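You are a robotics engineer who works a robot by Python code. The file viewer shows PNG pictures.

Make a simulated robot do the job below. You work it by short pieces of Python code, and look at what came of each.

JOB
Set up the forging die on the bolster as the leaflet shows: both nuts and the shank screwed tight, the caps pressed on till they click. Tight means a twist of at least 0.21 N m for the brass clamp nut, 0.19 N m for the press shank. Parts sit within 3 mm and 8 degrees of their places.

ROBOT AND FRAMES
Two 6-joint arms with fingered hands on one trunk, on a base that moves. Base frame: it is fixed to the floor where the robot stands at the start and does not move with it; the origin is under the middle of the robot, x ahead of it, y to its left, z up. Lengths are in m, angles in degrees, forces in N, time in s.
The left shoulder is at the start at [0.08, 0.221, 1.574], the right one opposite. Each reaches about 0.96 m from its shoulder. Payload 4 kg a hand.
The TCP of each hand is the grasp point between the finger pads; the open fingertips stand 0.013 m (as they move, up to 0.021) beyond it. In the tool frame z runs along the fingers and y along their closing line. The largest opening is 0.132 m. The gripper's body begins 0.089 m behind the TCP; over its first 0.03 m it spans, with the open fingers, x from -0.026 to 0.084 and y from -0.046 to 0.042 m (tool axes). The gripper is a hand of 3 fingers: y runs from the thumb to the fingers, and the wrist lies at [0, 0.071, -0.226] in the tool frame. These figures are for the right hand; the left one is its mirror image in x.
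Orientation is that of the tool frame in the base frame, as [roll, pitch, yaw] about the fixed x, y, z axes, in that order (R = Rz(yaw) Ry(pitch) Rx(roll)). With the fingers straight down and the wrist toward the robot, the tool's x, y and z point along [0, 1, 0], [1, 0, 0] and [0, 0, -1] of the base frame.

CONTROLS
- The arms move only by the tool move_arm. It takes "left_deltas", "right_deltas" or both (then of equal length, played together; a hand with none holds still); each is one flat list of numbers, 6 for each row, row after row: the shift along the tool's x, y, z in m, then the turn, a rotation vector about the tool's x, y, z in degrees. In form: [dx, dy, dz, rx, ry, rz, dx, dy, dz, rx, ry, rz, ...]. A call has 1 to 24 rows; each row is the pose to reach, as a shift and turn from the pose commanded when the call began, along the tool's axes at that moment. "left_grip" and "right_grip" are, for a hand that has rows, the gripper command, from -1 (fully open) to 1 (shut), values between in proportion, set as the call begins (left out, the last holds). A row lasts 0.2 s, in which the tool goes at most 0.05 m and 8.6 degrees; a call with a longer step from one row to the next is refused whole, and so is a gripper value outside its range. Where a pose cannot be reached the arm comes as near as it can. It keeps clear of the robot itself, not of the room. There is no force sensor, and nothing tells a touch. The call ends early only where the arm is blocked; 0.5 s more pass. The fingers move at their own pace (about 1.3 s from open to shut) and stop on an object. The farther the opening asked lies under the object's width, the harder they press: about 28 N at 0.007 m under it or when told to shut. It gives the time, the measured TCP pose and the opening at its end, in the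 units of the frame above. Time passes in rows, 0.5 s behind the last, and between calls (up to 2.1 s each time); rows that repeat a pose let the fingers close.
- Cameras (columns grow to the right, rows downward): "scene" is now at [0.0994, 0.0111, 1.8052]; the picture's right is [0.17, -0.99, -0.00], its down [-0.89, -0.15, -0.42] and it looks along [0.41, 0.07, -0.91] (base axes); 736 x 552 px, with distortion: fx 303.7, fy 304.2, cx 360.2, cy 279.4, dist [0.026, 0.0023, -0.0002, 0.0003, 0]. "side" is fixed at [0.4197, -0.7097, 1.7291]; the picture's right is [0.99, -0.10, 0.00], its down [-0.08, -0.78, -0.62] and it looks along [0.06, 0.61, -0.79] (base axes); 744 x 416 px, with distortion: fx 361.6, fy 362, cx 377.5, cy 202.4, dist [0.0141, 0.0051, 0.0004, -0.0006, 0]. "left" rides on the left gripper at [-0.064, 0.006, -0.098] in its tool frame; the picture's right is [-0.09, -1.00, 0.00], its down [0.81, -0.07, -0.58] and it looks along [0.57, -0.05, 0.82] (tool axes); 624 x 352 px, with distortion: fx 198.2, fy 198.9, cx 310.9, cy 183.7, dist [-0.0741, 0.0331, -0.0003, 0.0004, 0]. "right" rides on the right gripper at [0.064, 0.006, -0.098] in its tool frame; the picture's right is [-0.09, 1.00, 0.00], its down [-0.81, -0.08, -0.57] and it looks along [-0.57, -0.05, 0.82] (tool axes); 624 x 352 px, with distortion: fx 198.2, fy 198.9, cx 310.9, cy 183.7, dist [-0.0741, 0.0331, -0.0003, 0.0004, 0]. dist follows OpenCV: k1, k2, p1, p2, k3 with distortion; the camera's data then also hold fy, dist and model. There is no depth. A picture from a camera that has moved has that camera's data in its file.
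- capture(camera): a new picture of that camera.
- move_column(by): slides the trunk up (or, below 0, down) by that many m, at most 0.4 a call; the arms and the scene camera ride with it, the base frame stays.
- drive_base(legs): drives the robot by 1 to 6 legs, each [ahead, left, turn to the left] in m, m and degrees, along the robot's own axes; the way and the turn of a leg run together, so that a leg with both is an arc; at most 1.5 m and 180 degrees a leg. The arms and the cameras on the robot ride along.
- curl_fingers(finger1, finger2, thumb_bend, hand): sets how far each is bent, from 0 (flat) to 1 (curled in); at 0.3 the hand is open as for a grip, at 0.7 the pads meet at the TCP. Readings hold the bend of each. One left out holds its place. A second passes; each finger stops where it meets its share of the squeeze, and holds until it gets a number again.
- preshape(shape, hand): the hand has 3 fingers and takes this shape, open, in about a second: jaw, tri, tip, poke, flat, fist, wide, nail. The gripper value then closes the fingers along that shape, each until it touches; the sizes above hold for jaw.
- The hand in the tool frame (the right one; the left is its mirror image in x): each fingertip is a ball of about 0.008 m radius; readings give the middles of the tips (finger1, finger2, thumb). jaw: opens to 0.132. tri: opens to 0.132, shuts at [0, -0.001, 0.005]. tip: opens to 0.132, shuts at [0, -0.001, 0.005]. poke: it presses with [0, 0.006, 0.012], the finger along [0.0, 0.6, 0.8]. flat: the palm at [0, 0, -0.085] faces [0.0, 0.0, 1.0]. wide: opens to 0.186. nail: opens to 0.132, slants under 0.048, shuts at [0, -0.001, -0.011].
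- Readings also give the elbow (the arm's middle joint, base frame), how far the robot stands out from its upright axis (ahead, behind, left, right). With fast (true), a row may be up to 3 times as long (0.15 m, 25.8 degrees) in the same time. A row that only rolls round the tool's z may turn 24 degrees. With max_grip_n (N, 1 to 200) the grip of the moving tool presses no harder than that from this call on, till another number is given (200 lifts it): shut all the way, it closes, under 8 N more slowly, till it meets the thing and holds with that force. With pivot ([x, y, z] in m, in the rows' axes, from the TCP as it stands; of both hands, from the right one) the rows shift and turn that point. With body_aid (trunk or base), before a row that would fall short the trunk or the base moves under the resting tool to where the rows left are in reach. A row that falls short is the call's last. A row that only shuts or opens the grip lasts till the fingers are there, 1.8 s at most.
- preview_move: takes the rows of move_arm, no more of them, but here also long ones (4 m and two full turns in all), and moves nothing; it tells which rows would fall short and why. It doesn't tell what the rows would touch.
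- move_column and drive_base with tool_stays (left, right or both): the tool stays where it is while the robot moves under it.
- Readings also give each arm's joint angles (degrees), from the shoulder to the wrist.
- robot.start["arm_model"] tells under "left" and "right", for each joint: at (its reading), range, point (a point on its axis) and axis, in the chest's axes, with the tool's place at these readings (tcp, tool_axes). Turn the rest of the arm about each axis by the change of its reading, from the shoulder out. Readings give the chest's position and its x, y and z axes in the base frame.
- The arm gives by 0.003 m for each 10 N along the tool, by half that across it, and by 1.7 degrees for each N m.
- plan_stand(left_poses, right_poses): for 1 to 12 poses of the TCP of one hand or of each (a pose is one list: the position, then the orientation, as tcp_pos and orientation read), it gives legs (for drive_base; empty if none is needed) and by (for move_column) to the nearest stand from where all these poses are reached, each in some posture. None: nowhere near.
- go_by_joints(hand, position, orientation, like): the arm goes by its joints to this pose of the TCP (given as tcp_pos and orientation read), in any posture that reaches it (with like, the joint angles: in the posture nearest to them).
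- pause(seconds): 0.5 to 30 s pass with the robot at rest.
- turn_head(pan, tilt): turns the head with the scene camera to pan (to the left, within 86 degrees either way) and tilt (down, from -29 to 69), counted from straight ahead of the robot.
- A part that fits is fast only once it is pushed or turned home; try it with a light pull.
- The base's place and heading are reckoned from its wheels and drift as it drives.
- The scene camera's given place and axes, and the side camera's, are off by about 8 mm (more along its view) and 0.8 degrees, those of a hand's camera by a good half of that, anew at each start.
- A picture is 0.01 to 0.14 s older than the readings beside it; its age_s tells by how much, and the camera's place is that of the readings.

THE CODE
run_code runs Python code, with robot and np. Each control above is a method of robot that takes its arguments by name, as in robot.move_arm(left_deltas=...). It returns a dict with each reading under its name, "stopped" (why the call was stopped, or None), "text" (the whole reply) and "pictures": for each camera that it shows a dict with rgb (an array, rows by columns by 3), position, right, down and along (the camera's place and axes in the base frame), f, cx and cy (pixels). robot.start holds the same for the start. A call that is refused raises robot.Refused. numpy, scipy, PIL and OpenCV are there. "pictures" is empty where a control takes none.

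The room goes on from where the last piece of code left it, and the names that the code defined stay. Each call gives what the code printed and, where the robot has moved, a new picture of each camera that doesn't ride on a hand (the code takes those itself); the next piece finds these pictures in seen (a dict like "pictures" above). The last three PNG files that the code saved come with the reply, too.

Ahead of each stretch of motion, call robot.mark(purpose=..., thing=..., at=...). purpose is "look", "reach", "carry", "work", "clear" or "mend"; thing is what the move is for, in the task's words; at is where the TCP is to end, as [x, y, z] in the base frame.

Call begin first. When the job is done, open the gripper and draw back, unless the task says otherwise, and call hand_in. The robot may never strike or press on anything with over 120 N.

Request:
begin()

```text
The code runs in /workdir/runs/start0.
clock: 0.0
left_tcp_pos: [0.4428, 0.5927, 0.9866]
left_orientation: [179.8, 0.0, 89.9]
left_finger_gap: 0.1317
left_shape: jaw
left_bend: [0.3, 0.3, 0.3]
left_fingertips: [[-0.0122, 0.0741, 0.0054], [0.0118, 0.074, 0.005], [0.0001, -0.0752, 0.0037]]
left_joint angles: [40.9, 31.7, 0.0, 54.4, -27.7, -115.4, -46.5]
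left_elbow: [0.2539, 0.3697, 1.2779]
right_tcp_pos: [0.5229, -0.5426, 0.9853]
right_orientation: [-180.0, 0.0, 90.0]
right_finger_gap: 0.1319
right_shape: jaw
right_bend: [0.3, 0.3, 0.3]
right_fingertips: [[0.0121, 0.074, 0.0047], [-0.0124, 0.0743, 0.0055], [0.0, -0.0748, 0.0035]]
right_joint angles: [32.2, 41.3, 0.0, 37.2, -21.7, -112.3, -34.4]
right_elbow: [0.3128, -0.3681, 1.3169]
trunk travel left (down, up): [-0.826, 0.014]
robot x, y, heading: [-0.0001, 0.001, -0.0]
stands out: [0.661, 0.29, 0.649, 0.597]
chest position: [0.0055, 0.0004, 1.5732]
chest axes: [[1.0, 0.0, -0.0029], [0.0, 1.0, -0.0001], [0.0029, 0.0001, 1.0]]
head pan, tilt: [9.6, 65.0]
at 0 s; pictures: scene, side
```

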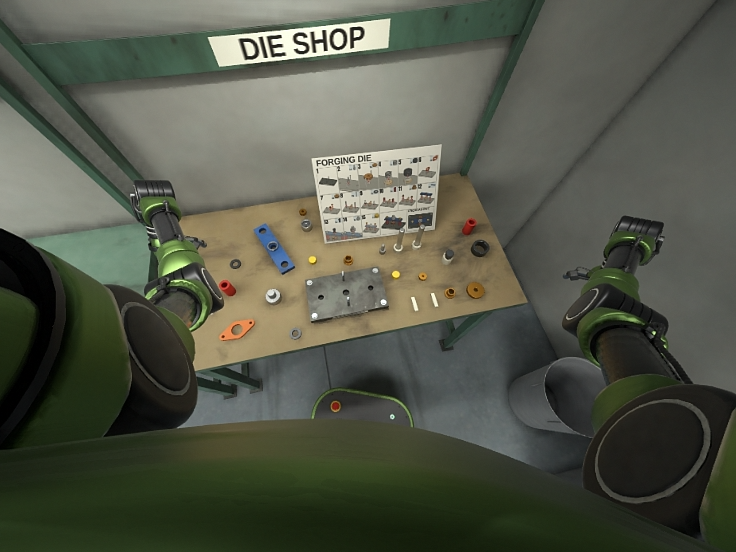

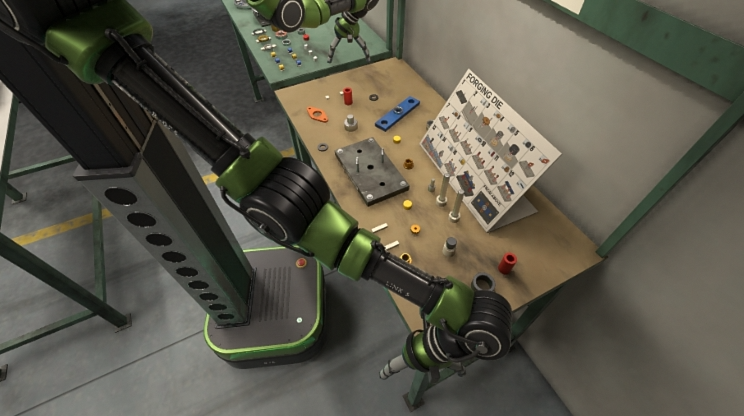

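```python
import numpy as np, cv2
from PIL import Image
print(robot.start.keys())
for k,v in robot.start['pictures'].items():
    print(k,{a:(b if a!='rgb' else b.shape) for a,b in v.items()})
def save(a,name,box=None,s=1):
    if box: a=a[box[1]:box[3],box[0]:box[2]]
    a=cv2.resize(a,None,fx=s,fy=s,interpolation=cv2.INTER_CUBIC)
    Image.fromarray(a).save(name)
P=robot.start['pictures']
save(P['scene']['rgb'],'a.png',(300,135,450,250),8)
save(P['scene']['rgb'],'b.png',(190,190,510,360),5)
save(P['side']['rgb'],'c.png',(270,50,600,320),4)
print(robot.start['arm_model'])
```

```text
dict_keys(['stopped', 'text', 'clock', 'left_tcp_pos', 'left_orientation', 'left_finger_gap', 'left_shape', 'left_bend', 'left_fingertips', 'left_joint angles', 'left_elbow', 'right_tcp_pos', 'right_orientation', 'right_finger_gap', 'right_shape', 'right_bend', 'right_fingertips', 'right_joint angles', 'right_elbow', 'trunk travel left (down, up)', 'robot x, y, heading', 'stands out', 'chest position', 'chest axes', 'head pan, tilt', 'pictures', 'arm_model'])
scene {'position': array([0.0994, 0.0111, 1.8052]), 'right': array([ 1.674e-01, -9.859e-01, -4.000e-04]), 'down': array([-0.8945, -0.1517, -0.4205]), 'along': array([ 0.4145,  0.0707, -0.9073]), 'f': 303.7, 'cx': 360.2, 'cy': 279.4, 'fy': 304.2, 'dist': array([ 0.026 ,  0.0023, -0.0002,  0.0003,  0.    ]), 'model': 'radial', 'age_s': 0.041, 'rgb': (552, 736, 3)}
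right {'position': array([ 0.53  , -0.4788,  1.0848]), 'right': array([ 9.958e-01, -9.220e-02,  2.000e-04]), 'down': array([-0.0754, -0.8138,  0.5763]), 'along': array([-0.0529, -0.5738, -0.8173]), 'f': 198.2, 'cx': 310.9, 'cy': 183.7, 'fy': 198.9, 'dist': array([-0.0741,  0.0331, -0.0003,  0.0004,  0.    ]), 'model': 'radial', 'age_s': 0.036, 'rgb': (352, 624, 3)}
left {'position': array([0.4479, 0.5284, 1.0832]), 'right': array([-0.9957, -0.0922,  0.0016]), 'down': array([-0.0746,  0.8153,  0.5742]), 'along': array([-0.0542,  0.5716, -0.8187]), 'f': 198.2, 'cx': 310.9, 'cy': 183.7, 'fy': 198.9, 'dist': array([-0.0741,  0.0331, -0.0003,  0.0004,  0.    ]), 'model': 'radial', 'age_s': 0.036, 'rgb': (352, 624, 3)}
side {'position': array([ 0.4197, -0.7097,  1.7291]), 'right': array([ 0.9947, -0.1026,  0.    ]), 'down': array([-0.0807, -0.7827, -0.6172]), 'along': array([ 0.0633,  0.6139, -0.7868]), 'f': 361.6, 'cx': 377.5, 'cy': 202.4, 'fy': 362.0, 'dist': array([ 0.0141,  0.0051,  0.0004, -0.0006,  0.    ]), 'model': 'radial', 'age_s': 0.045, 'rgb': (416, 744, 3)}
{'left': {'at': [40.91, 31.68, 0.0, 54.38, -27.72, -115.37, -46.47], 'range': [[-107.0, 107.0], [-66.0, 124.0], [0.0, 0.0], [2.0, 147.0], [-164.0, 164.0], [-115.0, 115.0], [-172.0, 172.0]], 'point': [[0.0751, 0.2207, 0.104], [0.0754, 0.2207, 0.0004], [0.1204, 0.2594, -0.0952], [0.2496, 0.3708, -0.2983], [0.3302, 0.4406, -0.3434], [0.5056, 0.5926, -0.3589], [0.461, 0.5927, -0.4128]], 'axis': [[-0.0029, -0.0001, 1.0], [0.6549, -0.7557, 0.0018], [0.0, 0.0, 0.0], [0.6549, -0.7557, 0.0018], [-0.7542, -0.6533, 0.0664], [0.5569, -0.6899, -0.4625], [0.6376, -0.0018, 0.7704]], 'slides': [False, False, False, False, False, False, False], 'tcp': [0.4365, 0.5928, -0.5849], 'tool_axes': [[0.0023, 1.0, 0.0003], [1.0, -0.0023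, 0.0068], [0.0068, 0.0003, -1.0]]}, 'right': {'at': [32.23, 41.34, 0.0, 37.25, -21.68, -112.33, -34.4], 'range': [[-107.0, 107.0], [-66.0, 124.0], [0.0, 0.0], [2.0, 147.0], [-164.0, 164.0], [-115.0, 115.0], [-172.0, 172.0]], 'point': [[0.0751, -0.221, 0.1039], [0.0754, -0.221, 0.0003], [0.1385, -0.2606, -0.084], [0.3098, -0.3682, -0.2555], [0.3944, -0.4214, -0.3141], [0.5873, -0.543, -0.3596], [0.5426, -0.543, -0.4135]], 'axis': [[0.0029, 0.0001, -1.0], [-0.5333, -0.8459, -0.0016], [0.0, 0.0, 0.0], [-0.5333, -0.8459, -0.0016], [0.8297, -0.5228, -0.1956], [-0.4348, -0.8251, 0.3608], [-0.6391, 0.0004, -0.7692]], 'slides': [False, False, False, False, False, False, False], 'tcp': [0.5177, -0.5429, -0.5856], 'tool_axes': [[0.0003, 1.0, 0.0003], [1.0, -0.0003, 0.0049], [0.0049, 0.0003, -1.0]]}}
at 0 s; pictures: a.png, b.png, c.png
```

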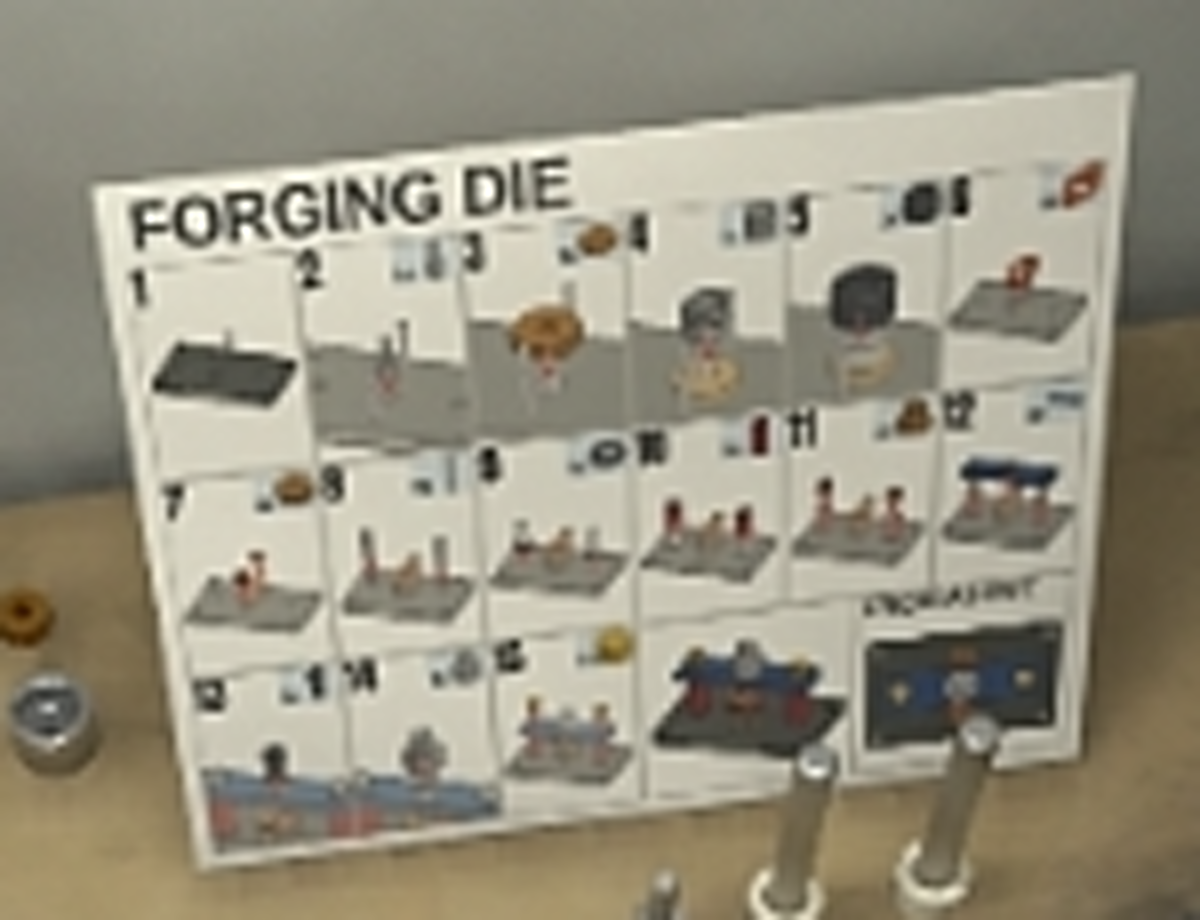

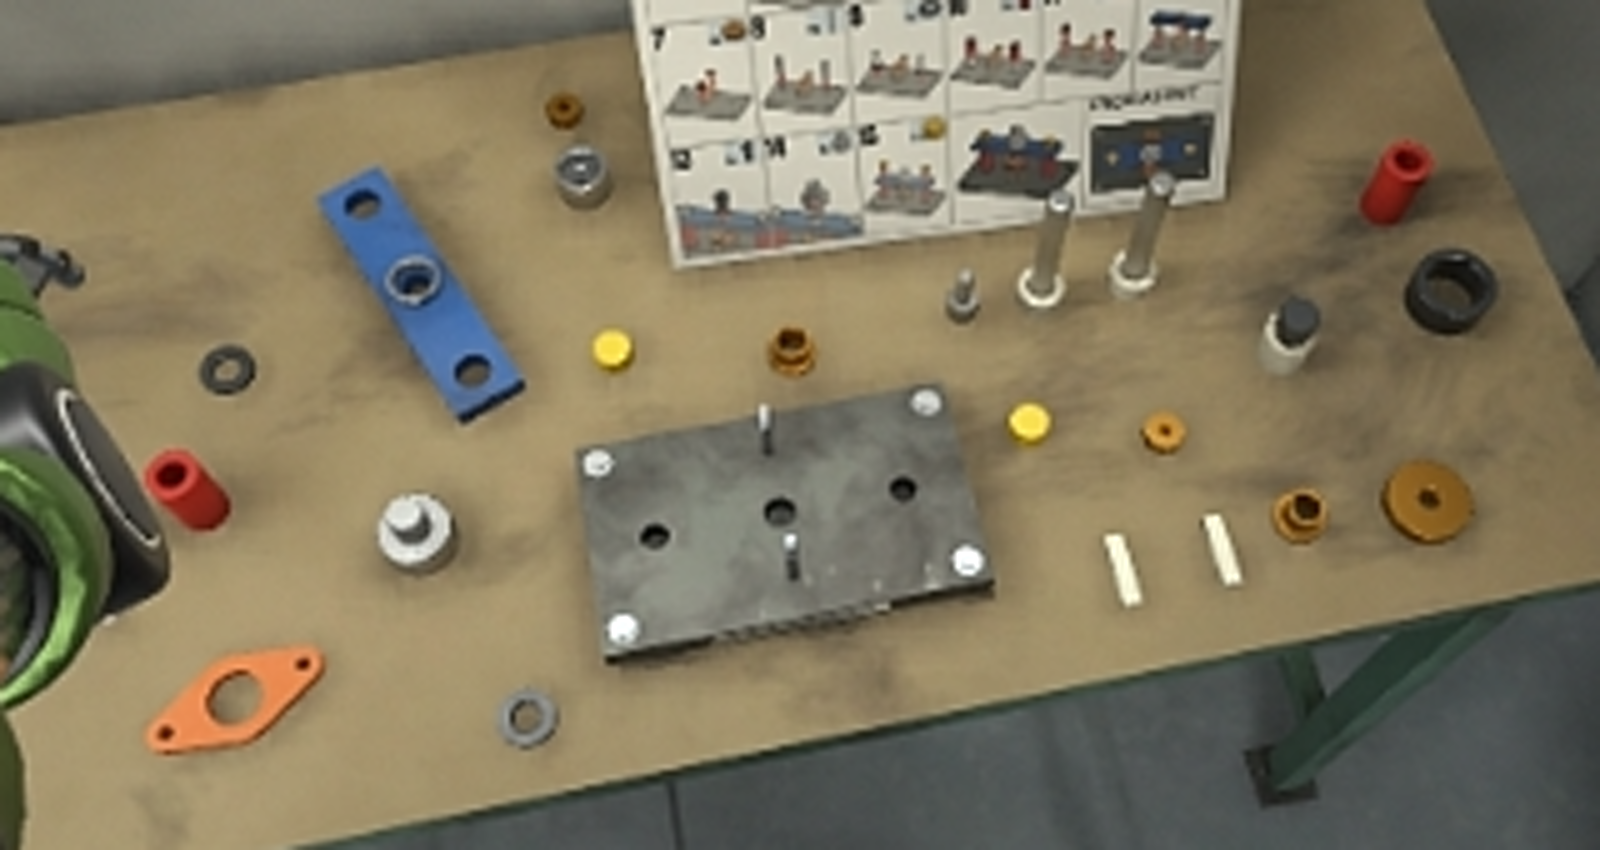

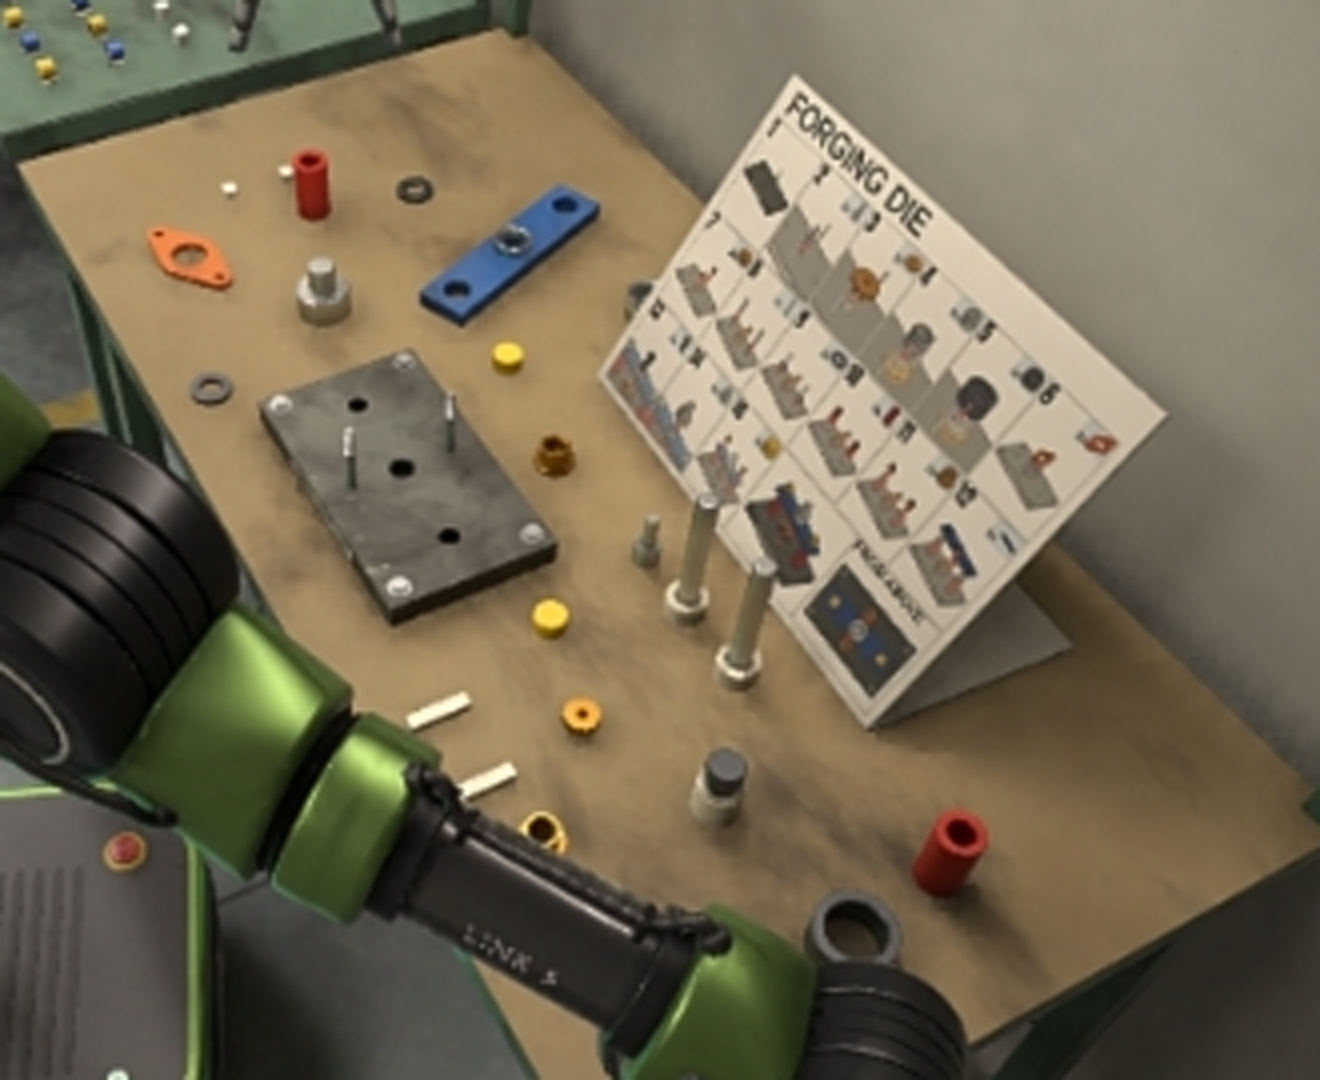

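```python
from scipy.spatial.transform import Rotation as Rot
from scipy.optimize import least_squares
np.set_printoptions(precision=4,suppress=True,linewidth=150)
def K(c): return np.array([[c['f'],0,c['cx']],[0,c['fy'],c['cy']],[0,0,1.]])
def Rc(c):
    M=np.array([c['right'],c['down'],c['along']],float).T
    u,s,vt=np.linalg.svd(M); return u@vt
def ray(c,uv):
    p=cv2.undistortPointsIter(np.array([[uv]],float),K(c),np.array(c['dist'],float),None,None,(3,50,1e-9))[0,0]
    d=Rc(c)@np.array([p[0],p[1],1.]); return np.array(c['position'],float),d/np.linalg.norm(d)
def proj(c,X):
    X=np.atleast_2d(np.array(X,float)); Y=(X-c['position'])@Rc(c)
    uv,_=cv2.projectPoints(Y,np.zeros(3),np.zeros(3),K(c),np.array(c['dist'],float)); return uv[:,0,:]
def onz(c,uv,z):
    o,d=ray(c,uv); return o+d*(z-o[2])/d[2]
def tri(obs):
    A=np.zeros((3,3));b=np.zeros(3);rs=[ray(c,uv) for c,uv in obs]
    for o,d in rs:
        M=np.eye(3)-np.outer(d,d);A+=M;b+=M@o
    X=np.linalg.solve(A,b)
    return X,[round(float(np.linalg.norm(np.cross(X-o,d))),4) for o,d in rs]
S0=P['scene'];D0=P['side']
sb=lambda x,y:(190+(x+.5)/5-.5,190+(y+.5)/5-.5)
sc=lambda x,y:(270+(x+.5)/4-.5,50+(y+.5)/4-.5)
sa=lambda x,y:(300+(x+.5)/8-.5,135+(y+.5)/8-.5)
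pairs={'holeL':((654,536),(357,405)),'holeC':((780,512),(401,468)),'holeR':((903,489),(449,536)),
'boltFL':((597,462),(403,360)),'boltFR':((926,402),(531,533)),'boltNL':((623,628),(280,405)),'boltNR':((967,560),(399,586)),
'studFtop':((765,409),(451,396)),'studNtop':((791,540),(349,431)),'studFbase':((767,451),(450,450)),'studNbase':((794,577),(352,487)),
'capL':((613,347),(508,353)),'capR':((1029,421),(550,614)),'nutR':((1164,430),(581,713)),'washerN':((528,717),(211,386)),'washerF':((228,369),(414,188)),
'redLtop':((171,471),(311,158)),'redRtop':((1409,158),(961,829)),'flange':((235,697),(189,255)),'blueN':((472,370),(457,289)),'blueF':((362,203),(565,204)),'blueC':((413,279),(513,238)),
'shanktop':((406,513),(321,265)),'pinTop':((966,274),(652,519)),'pil1top':((1061,202),(707,502)),'pil2top':((1161,183),(763,568)),'punchtop':((1299,315),(726,765)),'ringtop':((1454,282),(855,926)),
'bushF':((792,340),(556,446)),'bushR':((1305,506),(542,827)),'white1':((1123,569),(439,710)),'leafBL':((676,268),(600,375)),'leafBR':((1226,198),(870,727))}
W={}
for k,(a,b) in pairs.items():
    X,e=tri([(S0,sb(*a)),(D0,sc(*b))]);W[k]=X;print(k,X,e)
print('leafTL',tri([(S0,sa(93,187)),(D0,sc(794,75))]));print('leafTR',tri([(S0,sa(1135,73)),(D0,sc(1167,413))]))
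save(P['left']['rgb'],'a.png',s=2);save(P['right']['rgb'],'b.png',s=2)
```

```text
holeL [0.4491 0.2069 0.852 ] [0.0002, 0.0002]
holeC [0.48   0.1264 0.8536] [0.0004, 0.0004]
holeR [0.511  0.0469 0.8541] [0.001, 0.001]
boltFL [0.4941 0.2567 0.8552] [0.0002, 0.0002]
boltFR [0.5768 0.0409 0.8574] [0.0003, 0.0003]
boltNL [0.3825 0.2125 0.853 ] [0.0005, 0.0005]
boltNR [ 0.4662 -0.003   0.8573] [0.0012, 0.0012]
studFtop [0.5235 0.1416 0.9172] [0.0002, 0.0002]
studNtop [0.4376 0.1085 0.918 ] [0.0012, 0.0012]
studFbase [0.5232 0.1437 0.853 ] [0.0002, 0.0002]
studNbase [0.437  0.1089 0.853 ] [0.0015, 0.0015]
capL [0.5904 0.2704 0.8421] [0.0001, 0.0001]
capR [ 0.5813 -0.0321  0.8443] [0.0008, 0.0008]
nutR [ 0.5899 -0.1261  0.8446] [0.0008, 0.0008]
washerN [0.3203 0.2643 0.8323] [0.0014, 0.0014]
washerF [0.5316 0.543  0.8289] [0.0009, 0.0009]
redLtop [0.4285 0.5243 0.8841] [0.0005, 0.0005]
redRtop [ 0.8121 -0.2747  0.894 ] [0.0013, 0.0013]
flange [0.3013 0.4572 0.8287] [0.0002, 0.0002]
blueN [0.5552 0.3654 0.841 ] [0.0004, 0.0004]
blueF [0.678  0.4849 0.8409] [0.001, 0.001]
blueC [0.6164 0.4248 0.8496] [0.0004, 0.0004]
shanktop [0.4283 0.3661 0.8782] [0.0004, 0.0004]
pinTop [0.6701 0.027  0.8795] [0.0003, 0.0003]
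pil1top [ 0.689  -0.0287  0.9568] [0.0007, 0.0007]
pil2top [ 0.7146 -0.093   0.9567] [0.0002, 0.0002]
punchtop [ 0.6736 -0.2052  0.8849] [0.0009, 0.0009]
ringtop [ 0.7362 -0.3193  0.859 ] [0.0016, 0.0016]
bushF [0.6139 0.1433 0.8489] [0.0001, 0.0001]
bushR [ 0.545  -0.2231  0.8538] [0.0016, 0.0016]
white1 [ 0.4859 -0.1081  0.837 ] [0.0017, 0.0017]
leafBL [0.6699 0.2427 0.8322] [0.0013, 0.0013]
leafBR [ 0.7986 -0.1567  0.8376] [0.0029, 0.0029]
leafTL (array([0.8094, 0.2877, 1.0954]), [0.0018, 0.0018])
leafTR (array([ 0.9381, -0.1101,  1.0986]), [0.0006, 0.0006])
at 0 s; pictures: a.png, b.png
```

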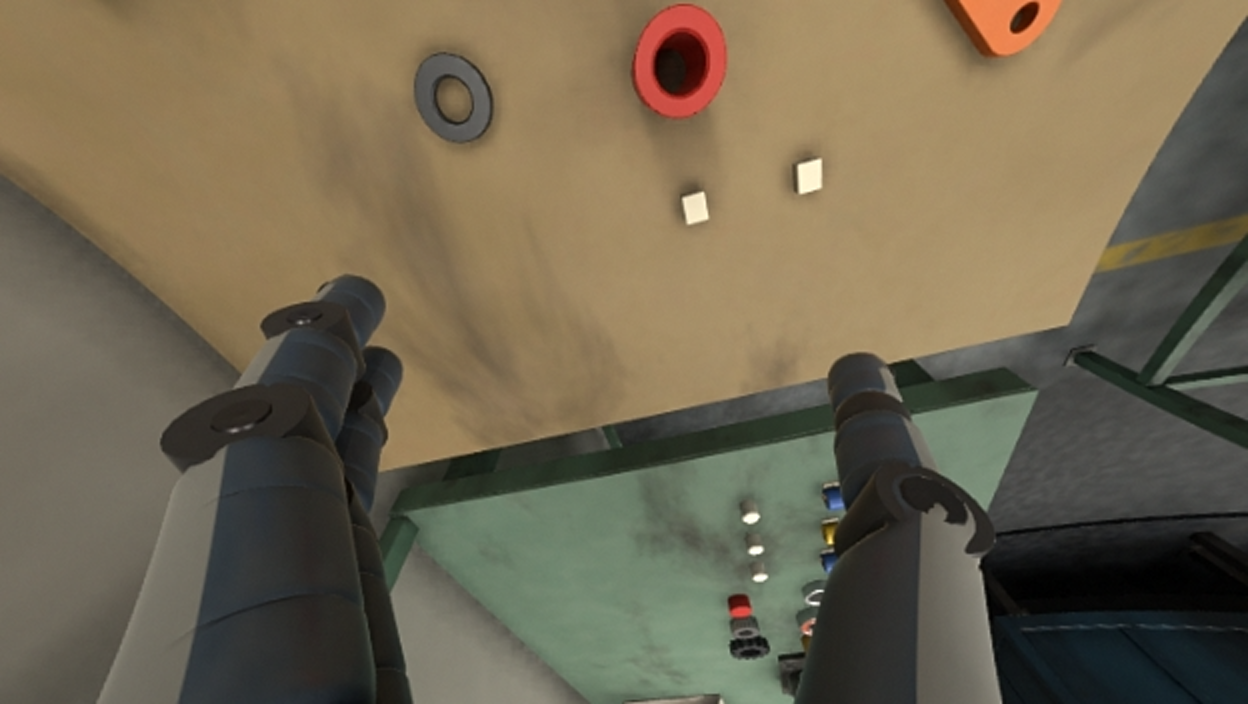

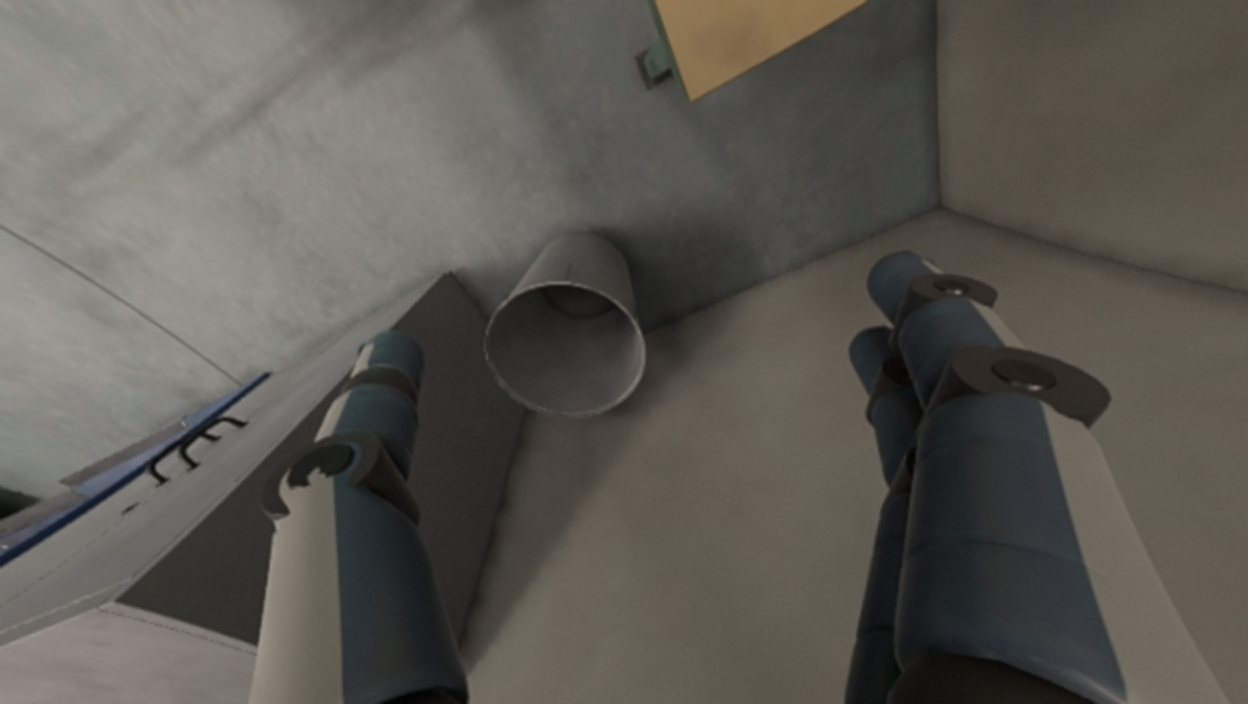

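```python
AM=robot.start['arm_model']
def fk(h,q,full=False):
    m=AM[h];T=np.eye(4);pts=[]
    for i in range(7):
        p=np.array(m['point'][i]);pts.append(T[:3,:3]@p+T[:3,3])
        if i==2: continue
        a=np.array(m['axis'][i]);a=a/np.linalg.norm(a)
        R=Rot.from_rotvec(a*np.radians(q[i]-m['at'][i])).as_matrix()
        A=np.eye(4);A[:3,:3]=R;A[:3,3]=p-R@p;T=T@A
    M=np.array(m['tool_axes']).T;u,s,vt=np.linalg.svd(M);M=u@vt
    out=(T[:3,:3]@np.array(m['tcp'])+T[:3,3],T[:3,:3]@M)
    return out+(np.array(pts),) if full else out
def Rd(yaw): return Rot.from_euler('xyz',[180,0,yaw],degrees=True).as_matrix()
CH=np.array(robot.start['chest position'])
idx=[0,1,3,4,5,6]
def ik(h,p,R,q0,ch=None):
    ch=CH if ch is None else ch
    rg=np.array(AM[h]['range'])[idx]
    def f(x):
        q=np.zeros(7);q[idx]=x;pp,RR=fk(h,q)
        return np.r_[(pp+ch-p)*10,Rot.from_matrix(RR@R.T).as_rotvec()]
    r=least_squares(f,np.clip(np.array(q0,float)[idx],rg[:,0]+.01,rg[:,1]-.01),bounds=(rg[:,0],rg[:,1]),x_scale=50,max_nfev=60)
    q=np.zeros(7);q[idx]=r.x;return q,np.linalg.norm(r.fun)
print(Rd(90))
for h in ['right','left']:
  for dz in [0,-0.15]:
    print(h,dz)
    for sgn in [1,-1]:
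        q=AM[h]['at'];out=[]
        for yaw in range(90,90+sgn*361,sgn*30):
            q,e=ik(h,np.array([0.48,0.126,0.90]),Rd(yaw),q,CH+[0,0,dz]);print('  ',yaw,q.round(0),round(e,3))
```

```text
[[ 0.  1.  0.]
 [ 1. -0. -0.]
 [ 0.  0. -1.]]
right 0
   90 [-37.  46.   0.  12.  23. -89.  30.] 0.062
   120 [-40.  47.   0.  12.   6. -93.   8.] 0.109
   150 [-43.  47.   0.  12. -11. -92. -14.] 0.102
   180 [-46.  46.   0.  12. -26. -87. -36.] 0.041
   210 [-49.  50.   0.   2. -39. -74. -53.] 0.051
   240 [-50.  49.   0.   2. -48. -64. -74.] 0.185
   270 [ -48.   49.    0.    2.  -46.  -50. -102.] 0.321
   300 [ -44.   50.    0.    2.  -19.  -36. -153.] 0.412
   330 [ -46.   49.    0.    2.  -17.  -33. -172.] 0.514
   360 [ -52.   47.    0.    2.  -35.  -30. -172.] 0.789
   390 [ -57.   42.    0.    2.  -58.  -24. -172.] 1.083
   420 [ -34.   50.    0.    2. -143.   77. -132.] 0.019
   450 [ -37.   46.    0.   12. -157.   89. -150.] 0.063
   90 [-37.  46.   0.  12.  23. -89.  30.] 0.062
   60 [-34.  50.   0.   2.  37. -77.  48.] 0.02
   30 [-33.  50.   0.   2.  46. -67.  68.] 0.148
   0 [-33.  49.   0.   2.  48. -54.  93.] 0.286
   -30 [-37.  50.   0.   2.  31. -39. 135.] 0.396
   -60 [-37.  50.   0.   2.  13. -33. 172.] 0.462
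   -90 [-31.  48.   0.   2.  30. -31. 172.] 0.709
   -120 [-26.  44.   0.   2.  51. -26. 172.] 1.007
   -150 [-26.  38.   0.   2.  81. -15. 172.] 1.267
   -180 [-46.  46.   0.  12. 154.  87. 144.] 0.042
   -210 [-45.  46.   0.  13. 164.  92. 167.] 0.157
   -240 [-46.  38.   0.  29. 164. 100. 172.] 0.562
   -270 [-45.  34.   0.  36. 164. 103. 172.] 1.051
right -0.15
   90 [ -36.   62.    0.    2.   23. -111.   36.] 0.246
   120 [ -40.   63.    0.    2.    7. -115.   10.] 0.195
   150 [ -43.   63.    0.    2.  -11. -114.  -17.] 0.203
   180 [ -46.   62.    0.    2.  -27. -109.  -42.] 0.269
   210 [ -49.   62.    0.    2.  -38. -100.  -66.] 0.381
   240 [-50.  61.   0.   2. -42. -89. -91.] 0.52
   270 [ -48.   62.    0.    2.  -36.  -76. -120.] 0.657
   300 [ -43.   63.    0.    2.  -12.  -65. -162.] 0.743
   330 [ -46.   62.    0.    2.  -14.  -64. -172.] 0.846
   360 [ -52.   61.    0.    2.  -25.  -63. -172.] 1.126
   390 [ -58.   57.    0.    2.  -41.  -60. -172.] 1.475
   420 [ -65.   50.    0.    2.  -65.  -56. -172.] 1.815
   450 [ -65.   37.    0.    2. -105.  -50. -172.] 2.078
   90 [ -36.   62.    0.    2.   23. -111.   36.] 0.246
   60 [ -34.   62.    0.    2.   36. -103.   60.] 0.348
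   30 [-32.  61.   0.   2.  42. -92.  84.] 0.482
   0 [-33.  62.   0.   2.  39. -79. 112.] 0.623
   -30 [-37.  62.   0.   2.  21. -67. 149.] 0.729
   -60 [-37.  62.   0.   2.  11. -64. 172.] 0.796
   -90 [-32.  61.   0.   2.  22. -63. 172.] 1.04
   -120 [-26.  58.   0.   2.  36. -61. 172.] 1.379
   -150 [-19.  52.   0.   2.  58. -57. 172.] 1.728
   -180 [-16.  41.   0.   2.  93. -52. 172.] 2.02
   -210 [-29.  28.   0.   2. 152. -47. 172.] 2.181
   -240 [-33.  27.   0.   2. 164. -47. 172.] 2.26
   -270 [-32.  27.   0.   2. 164. -48. 172.] 2.404
left 0
   90 [ -12.   15.    0.   65.    8. -115.   14.] 0.091
   120 [  -7.   15.    0.   65.   25. -112.   40.] 0.0
   150 [  -4.   10.    0.   72.   36. -100.   65.] 0.0
   180 [ -4.   4.   0.  79.  40. -83.  88.] 0.0
   210 [ -5.  -2.   0.  86.  36. -63. 115.] 0.0
   240 [-10.  -5.   0.  89.  17. -47. 153.] 0.0
   270 [ -8.  -7.   0.  90.  13. -42. 172.] 0.258
   300 [ -0. -12.   0.  89.  30. -28. 172.] 0.656
   330 [-23.   3.   0.  80. 140.  81.  89.] 0.0
   360 [-23.   9.   0.  73. 143.  98. 113.] 0.0
   390 [-20.  14.   0.  66. 154. 111. 137.] 0.0
   420 [-18.  15.   0.  64. 164. 115. 162.] 0.144
   450 [-19.  14.   0.  66. 164. 115. 172.] 0.557
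   90 [ -12.   15.    0.   65.    8. -115.   14.] 0.091
   60 [ -16.   15.    0.   65.  -10. -115.  -17.] 0.081
   30 [ -20.   14.    0.   66.  -26. -111.  -43.] 0.0
   0 [-23.   9.   0.  73. -37. -98. -67.] 0.0
   -30 [-23.   3.   0.  80. -40. -81. -91.] 0.0
   -60 [ -21.   -2.    0.   86.  -35.  -61. -118.] 0.0
   -90 [ -16.   -5.    0.   89.  -14.  -46. -157.] 0.0
   -120 [ -20.   -7.    0.   90.  -15.  -41. -172.] 0.301
   -150 [ -27.  -12.    0.   88.  -32.  -26. -172.] 0.694
   -180 [  -4.    4.    0.   79. -140.   83.  -92.] 0.0
   -210 [  -4.   10.    0.   72. -144.  100. -115.] 0.0
   -240 [  -7.   15.    0.   65. -155.  112. -140.] 0.0
   -270 [  -8.   15.    0.   64. -164.  115. -165.] 0.182
left -0.15
   90 [ -12.   -4.    0.  111.   10. -115.   19.] 0.566
   120 [  -8.    1.    0.  107.   30. -115.   56.] 0.393
   150 [  -4.    6.    0.  101.   41. -115.   82.] 0.093
   180 [  -4.    4.    0.  105.   41. -102.  105.] 0.0
   210 [ -5.  -1.   0. 111.  32. -84. 129.] 0.0
   240 [-10.  -5.   0. 114.  13. -72. 160.] 0.0
   270 [ -8.  -7.   0. 115.  11. -66. 172.] 0.325
   300 [  1. -15.   0. 116.  25. -49. 172.] 0.784
   330 [  5. -26.   0. 111.  50. -17. 172.] 1.162
   360 [-23.   7.   0. 101. 138. 115.  95.] 0.057
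   390 [-19.   1.   0. 107. 149. 115. 121.] 0.366
   420 [-17.  -3.   0. 111. 164. 115. 156.] 0.559
   450 [-19.  -4.   0. 111. 164. 115. 172.] 0.759
   90 [ -12.   -4.    0.  111.   10. -115.   19.] 0.566
   60 [ -15.   -3.    0.  111.  -13. -115.  -23.] 0.556
   30 [ -19.    1.    0.  107.  -31. -115.  -59.] 0.366
   0 [ -23.    7.    0.  101.  -42. -115.  -85.] 0.057
   -30 [ -23.    3.    0.  105.  -40. -100. -107.] 0.0
   -60 [ -21.   -2.    0.  111.  -30.  -83. -132.] 0.0
   -90 [ -16.   -5.    0.  114.  -11.  -71. -164.] 0.0
   -120 [ -20.   -8.    0.  116.  -12.  -65. -172.] 0.375
   -150 [ -29.  -16.    0.  116.  -27.  -47. -172.] 0.828
   -180 [ -30.  -26.    0.  110.  -53.  -12. -172.] 1.194
   -210 [  -5.    6.    0.  101. -139.  115.  -98.] 0.092
   -240 [  -8.    1.    0.  107. -150.  115. -124.] 0.393
   -270 [  -9.   -3.    0.  111. -164.  115. -160.] 0.574
at 0 s; pictures: none, as the robot has not moved
```

```python
W['die']=onz(S0,sb(581,168),0.858);W['nutL']=onz(S0,sb(564,107),0.842);W['disc']=onz(S0,sb(1429,497),0.842)
for k in ['die','nutL','disc']: print(k,W[k])
for uv in [(200,366),(527,302),(467,176),(190,215)]: print('table',onz(S0,uv,0.83))
print('table side',[onz(D0,sc(*uv),0.83) for uv in [(18,163),(503,30),(275,630)]])
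print('estop',tri([(S0,(335.5,406)),(D0,(301,262.5))]),'led',tri([(S0,(392,417)),(D0,(299,320))]))
zb=tri([(S0,(392,417)),(D0,(299,320))])[0][2]
print('base front',[onz(S0,uv,zb) for uv in [(330,390),(360,392),(395,399),(314,410),(412,425)]])
print('leg',onz(S0,(446,345),0),onz(S0,(216,398),0))
# zero-configuration model
Z={}
for h in AM:
    q0=np.zeros(7);p,R,pts=fk(h,q0,True)
    m=AM[h];T=np.eye(3);ax=[]
    for i in range(7):
        a=np.array(m['axis'][i],float)
        if i==2: ax.append(a);continue
        a/=np.linalg.norm(a);ax.append(T@a);T=T@Rot.from_rotvec(a*np.radians(-m['at'][i])).as_matrix()
    Z[h]=dict(p=p,R=R,pts=pts,ax=np.array(ax),w=R.T@(pts[5]-p));print(h,pts,np.array(ax),R,Z[h]['w'],sep='\n')
```

```text
die [0.7268 0.3251 0.858 ]
nutL [0.7907 0.3571 0.842 ]
disc [ 0.5698 -0.3095  0.842 ]
table [0.1703 0.5277 0.83  ]
table [ 0.5563 -0.4849  0.83  ]
table [ 1.0867 -0.2723  0.83  ]
table [0.7057 0.7853 0.83  ]
table side [array([0.1253, 0.6243, 0.83  ]), array([0.661 , 0.8271, 0.83  ]), array([ 0.3684, -0.0143,  0.83  ])]
estop (array([0.1468, 0.1401, 0.2327]), [0.0037, 0.0037]) led (array([ 0.1456, -0.1309,  0.232 ]), [0.0042, 0.0042])
base front [array([0.209 , 0.1796, 0.232 ]), array([0.2244, 0.034 , 0.232 ]), array([ 0.2218, -0.1373,  0.232 ]), array([0.1096, 0.2357, 0.232 ]), array([ 0.1243, -0.2281,  0.232 ])]
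leg [ 0.5867 -0.4221  0.    ] [0.0829 0.8144 0.    ]
left
[[ 0.0751  0.2207  0.104 ]
 [ 0.0754  0.2207  0.0004]
 [ 0.0758  0.2207 -0.1121]
 [ 0.1144  0.2206 -0.3745]
 [ 0.0769  0.2207 -0.484 ]
 [ 0.0775  0.2207 -0.7166]
 [ 0.0777  0.2207 -0.7866]]
[[-0.0029 -0.0001  1.    ]
 [ 0.     -1.     -0.0001]
 [ 0.      0.      0.    ]
 [ 0.     -1.     -0.0001]
 [-0.003  -0.      1.    ]
 [ 0.0001 -1.     -0.    ]
 [-0.0029 -0.      1.    ]]
[[-0.0001  0.7642  0.645 ]
 [ 1.      0.0001  0.    ]
 [-0.0001  0.645  -0.7642]]
[ 0.      0.0707 -0.2255]
right
[[ 0.0751 -0.221   0.1039]
 [ 0.0754 -0.221   0.0003]
 [ 0.0757 -0.221  -0.1122]
 [ 0.1144 -0.2209 -0.3746]
 [ 0.0768 -0.2209 -0.4841]
 [ 0.0774 -0.2209 -0.7167]
 [ 0.0777 -0.2209 -0.7867]]
[[ 0.0029  0.0001 -1.    ]
 [ 0.     -1.     -0.0001]
 [ 0.      0.      0.    ]
 [ 0.     -1.     -0.0001]
 [ 0.0028 -0.     -1.    ]
 [-0.     -1.     -0.    ]
 [ 0.0027  0.     -1.    ]]
[[ 0.      0.7643  0.6449]
 [ 1.     -0.      0.    ]
 [ 0.      0.6449 -0.7643]]
[-0.0001  0.0707 -0.2257]
at 0 s; pictures: none, as the robot has not moved
```

```python
import math
Ry=lambda a:np.array([[math.cos(a),0,math.sin(a)],[0,1,0],[-math.sin(a),0,math.cos(a)]])
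Rz=lambda a:np.array([[math.cos(a),-math.sin(a),0],[math.sin(a),math.cos(a),0],[0,0,1]])
R0z=np.array([[0,0.7643,0.6449],[1,0,0],[0,0.6449,-0.7643]]);WR=np.array([0,0.0707,-0.2256])
L1=math.hypot(0.039,0.3749);a1=math.atan2(0.039,0.3749);L2=math.hypot(0.037,0.3421);a2=math.atan2(-0.037,0.3421)
RG=np.array(AM['left']['range'])
def aik(h,p,R,ch,hd=0):
    s=1 if h=='left' else -1
    B=Rz(math.radians(hd));w=B.T@(np.array(p)+R@WR-ch)-[0.0754,s*0.2208,0.0003];Rl=B.T@R
    az=math.atan2(w[1],w[0]);r=math.hypot(w[0],w[1]);d=math.hypot(r,w[2])
    c=(d*d-L1*L1-L2*L2)/(2*L1*L2)
    if abs(c)>1: return []
    e=math.acos(c);th=math.atan2(r,-w[2])-math.atan2(L2*math.sin(e),L1+L2*math.cos(e))
    q2=th-a1;q4=e+a1-a2
    M=(Rz(az)@Ry(-(q2+q4))).T@Rl@R0z.T
    out=[]
    for sg in (-1,1):
        b=sg*math.acos(max(-1,min(1,M[2,2])))  # q6
        sb_=math.sin(-b)
        A=math.atan2(M[1,2]/sb_,M[0,2]/sb_);C=math.atan2(M[2,1]/sb_,-M[2,0]/sb_)
        q=np.degrees([s*az,q2,0,q4,s*A,b,s*C])
        mg=min(min(q[i]-RG[i,0],RG[i,1]-q[i]) for i in idx)
        out.append((q,min(mg,q[3]-25)))
    return out
print(aik('right',robot.start['right_tcp_pos'],Rd(90),CH),aik('left',robot.start['left_tcp_pos'],Rd(90),CH))
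def yawmap(h,p,ch,hd,br=0):
    s=''
    for y in range(-90,270,10):
        o=aik(h,p,Rd(y+hd),ch,hd);s+='#' if o and o[br][1]>2 else ('+' if o and o[1-br][1]>2 else '.')
    return s
side={'right':['holeC','holeR','studNtop','studFtop','pinTop','disc','ringtop','nutR','pil1top','pil2top','redRtop','bushR','punchtop','capR'],
'left':['holeC','holeL','studNtop','studFtop','die','nutL','flange','washerN','washerF','redLtop','bushF','blueC','shanktop','capL']}
def show(x,y,hd,dzs):
    print('stand',x,y,hd,dzs)
    for h in side:
        for k in side[h]:
            p=W[k].copy()
            if k.startswith('hole'): p[2]=0.93
            print(h[0],k.ljust(9),*[yawmap(h,p,np.array([x,y,1.573+dz]),hd) for dz in dzs])
show(0,0,0,[0,-0.12,-0.25])
show(0.05,0.0,21,[0,-0.12,-0.25])
```

```text
[(array([  32.1468,   41.8874,    0.    ,   35.7224,  -21.6687, -111.6735,  -34.002 ]), np.float64(3.3264631857114466)), (array([ 32.1468,  41.8874,   0.    ,  35.7224, 158.3313, 111.6735, 145.998 ]), np.float64(3.3264631857114466))] [(array([  40.6547,   32.0903,    0.    ,   53.2958,  -27.6733, -115.2258,  -45.8757]), np.float64(-0.2257847421772965)), (array([ 40.6547,  32.0903,   0.    ,  53.2958, 152.3267, 115.2258, 134.1243]), np.float64(-0.2257847421772965))]
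stand 0 0 0 [0, -0.12, -0.25]
r holeC     ####.############...........######## ####.###########..............###### ###...#######...................####
r holeR     ###.################...############# ###.##########...............####### ###..#######....................####
r studNtop  ####.############################### ####..#########...............###### ####..#######....................###
r studFtop  ####.########...................#### ####.############..........######### ###..#########.................#####
r pinTop    .................................... ##.#######......................#### ##..###########............#########
r disc      ########...................########. #############.........#############. #########.................#########.
r ringtop   .................................... ###.............................###. #########.................#########.
r nutR      #.#######.....................###### #.##############.......############# #.#########.................########
r pil1top   ##.####..........................### #..#########................######## #..#########................########
r pil2top   #.####............................## #.#########.................######## #..#########...............#########
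r redRtop   .................................... .................................... .###............................###.
r bushR     .############...........############ .###########............############ .########...................########
r punchtop  .####............................### .###########..............########## ..#########...............##########
r capR      ##.#####.........................### ##.###############.....############# ##.##########...............########
l holeC     ############...........############. #########.................########.. ######......................######..
l holeL     .###########............############ .#########.................########. .######.......................#####.
l studNtop  ###########...........############.# ########.................#########.. ######......................######..
l studFtop  ##############.......##############. ##########...............##########. .######.....................######..
l die       .................................... #.####...........................### #.#########.................########
l nutL      .................................... .................................... #.###..............................#
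l flange    #####.############################## #####.##########..............###### ####..########...................###
l washerN   #.################################## #.###########.............########## #.########...................#######
l washerF   ..####.............................. ###..###########............######## ###..##########..............#######
l redLtop   ####.############################### ####.###########.............####### ####..#######...................####
l bushF     ######........................#####. ###############......##############. .#########................#########.
l blueC     ##.##............................... ##.###########.............######### ##.##########...............########
l shanktop  ##.###############......############ ##.##########...............######## ##..######.....................#####
l capL      #.#######....................####### ..#############........############# ..#########................#########
stand 0.05 0.0 21 [0, -0.12, -0.25]
r holeC     ###.############..........########## ##..#########.................###### ##..######......................####
r holeR     #..###########............########## #..########..................####### #..######......................#####
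r studNtop  ###.############...........######### ###.#########.................###### ##...#####.......................###
r studFtop  ##.##############.......############ ##..#########................####### ##..######.....................#####
r pinTop    .###########..............########## ..###########............########### ..########..................########
r disc      ################################.### ########.............###########.### #####...................########.###
r ringtop   ###........................#####.### ###########........#############..## #######................#########..##
r nutR      ###################################. ###########.............##########.. ########...................#######..
r pil1top   .##############.......#############. .#########................#########. .#######.....................######.
r pil2top   ################...################. ##########...............#########.. #######.....................######..
r redRtop   ................................#.#. #######.................#########.## ########...............##########.##
r bushR     ##############...################.## ########...............##########.## ######....................#######..#
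r punchtop  ###############..#################.# #########..............##########..# ######....................#######..#
r capR      .################################### .###########.............########### .########...................########
l holeC     ##########..........############..## #######................#########..## ####......................######..##
l holeL     ###########..........############..# ########.................########..# #####......................######..#
l studNtop  ##########.........#############.### ######.................#########.### ####......................######..##
l studFtop  #################################.## ########...............##########.## #####....................#######..##
l die       .................................... .................................... ######......................######..
l nutL      .................................... .................................... ....................................
l flange    ##.################################# ##.###########.............######### ##.########...................######
l washerN   #################################### ##########..............##########.. #######....................#######..
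l washerF   .................................... #.#########.................######## #.###########.............##########
l redLtop   ##.##############.......############ #..##########..............######### #..########...................######
l bushF     ................................#.#. ########...............##########.## ########...............##########.##
l blueC     .................................... .########...................######## .###########.............##########.
l shanktop  .###############....################ .##########...............########## .#######....................#######.
l capL      ####..........................####.# ############.........#############.# #########................#########..
at 0 s; pictures: none, as the robot has not moved
```

```python
side['left'].append('pinTop')
show(0.12,0.04,15,[0,-0.08,-0.16,-0.24])
save(D0['rgb'],'a.png',(200,0,440,130),5)
L0=P['left']
print('left cam check red',tri([(S0,sb(171,471)),(D0,sc(311,158)),(L0,(340,30))]))
print('green corner',tri([(L0,(518,196)),(D0,(270.5,83))]))
print(onz(L0,(533.5,163),0.83),onz(L0,(518,196),0.85),onz(L0,(504,184),0.80),onz(L0,(518,196),0.83))
```

```text
stand 0.12 0.04 15 [0, -0.08, -0.16, -0.24]
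r holeC     ###..###########............######## ###..#########................###### ###..#######....................#### ###..######......................###
r holeR     ##.############............######### ##.##########................####### ##..#######...................###### ##..#####.......................####
r studNtop  ####.############...........######## ####.##########...............###### ####.########...................#### ###..######.......................##
r studFtop  ###.#############..........######### ###.##########...............####### ###..########..................##### ###..######.....................####
r pinTop    #.################################## #.############...........########### #.#########................######### ..########...................#######
r disc      ################################.### #########...........############.### #######...............##########.### #####...................########.###
r ringtop   ######..................#########.## ################################..## #########.............##########..## #######.................########..##
r nutR      ###################################. ############...........############. ##########...............##########. ########...................########.
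r pil1top   .############...........############ .##########...............########## ..#######...................######## ..#####.......................#####.
r pil2top   ############...........############. .#########...............##########. .#######...................########. .######......................######.
r redRtop   #####......................######.## #########.............###########.## ##########............###########..# ########................#########..#
r bushR     #############.....###############.## #########.............###########.## #######.................#########.## ######....................#######.##
r punchtop  ###############...################.# ##########.............###########.# ########.................########..# ######....................#######..#
r capR      #################################### ..###########............########### ..#########................######### ..########...................#######
l holeC     #########............###########.### #######................#########.### #####...................########..## ###.......................######..##
l holeL     ##########............###########.## ########................#########..# ######....................#######..# ####.......................######..#
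l studNtop  ########............############.### ######................#########..### #####...................#######..### ###......................######..###
l studFtop  ##########..........#############.## ########..............##########..## ######..................########..## ####......................######..##
l die       .................................... ########...................########. ############...........############. ###########.............###########.
l nutL      .................................... .................................... ######........................#####. .########..................########.
l flange    ###.################################ ###.############...........######### ###.##########................###### ###.########...................#####
l washerN   ##################################.# ###########...........############.# #########................#########.# #######...................########.#
l washerF   ##.#########.................####### ##.################################# ##.###########.............######### ##.#########.................#######
l redLtop   ###.##############.......########### ##..##########..............######## ##..#########.................###### ##..#######....................#####
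l bushF     #######.................#########.## #################################.## #########.............###########.## #######.................#########.##
l blueC     .#########.................######### .################################### ..##########.............########### ..########.................#########
l shanktop  .#############.........############# .###########..............########## .#########..................######## ..######.....................#######
l capL      ############..........############.# #############........#############.. ##########..............##########.. ########..................########..
l pinTop    #...........................####.### ######.................#########.### ###########.......##############.### #######...............##########.###
left cam check red (array([0.4266, 0.5163, 0.8918]), [0.0037, 0.0025, 0.0021])
green corner (array([0.1028, 0.6839, 0.8375]), [0.0097, 0.0097])
[0.0997 0.6368 0.83  ] [0.1061 0.6851 0.85  ] [0.0783 0.6948 0.8   ] [0.0768 0.6986 0.83  ]
at 0 s; pictures: a.png
```

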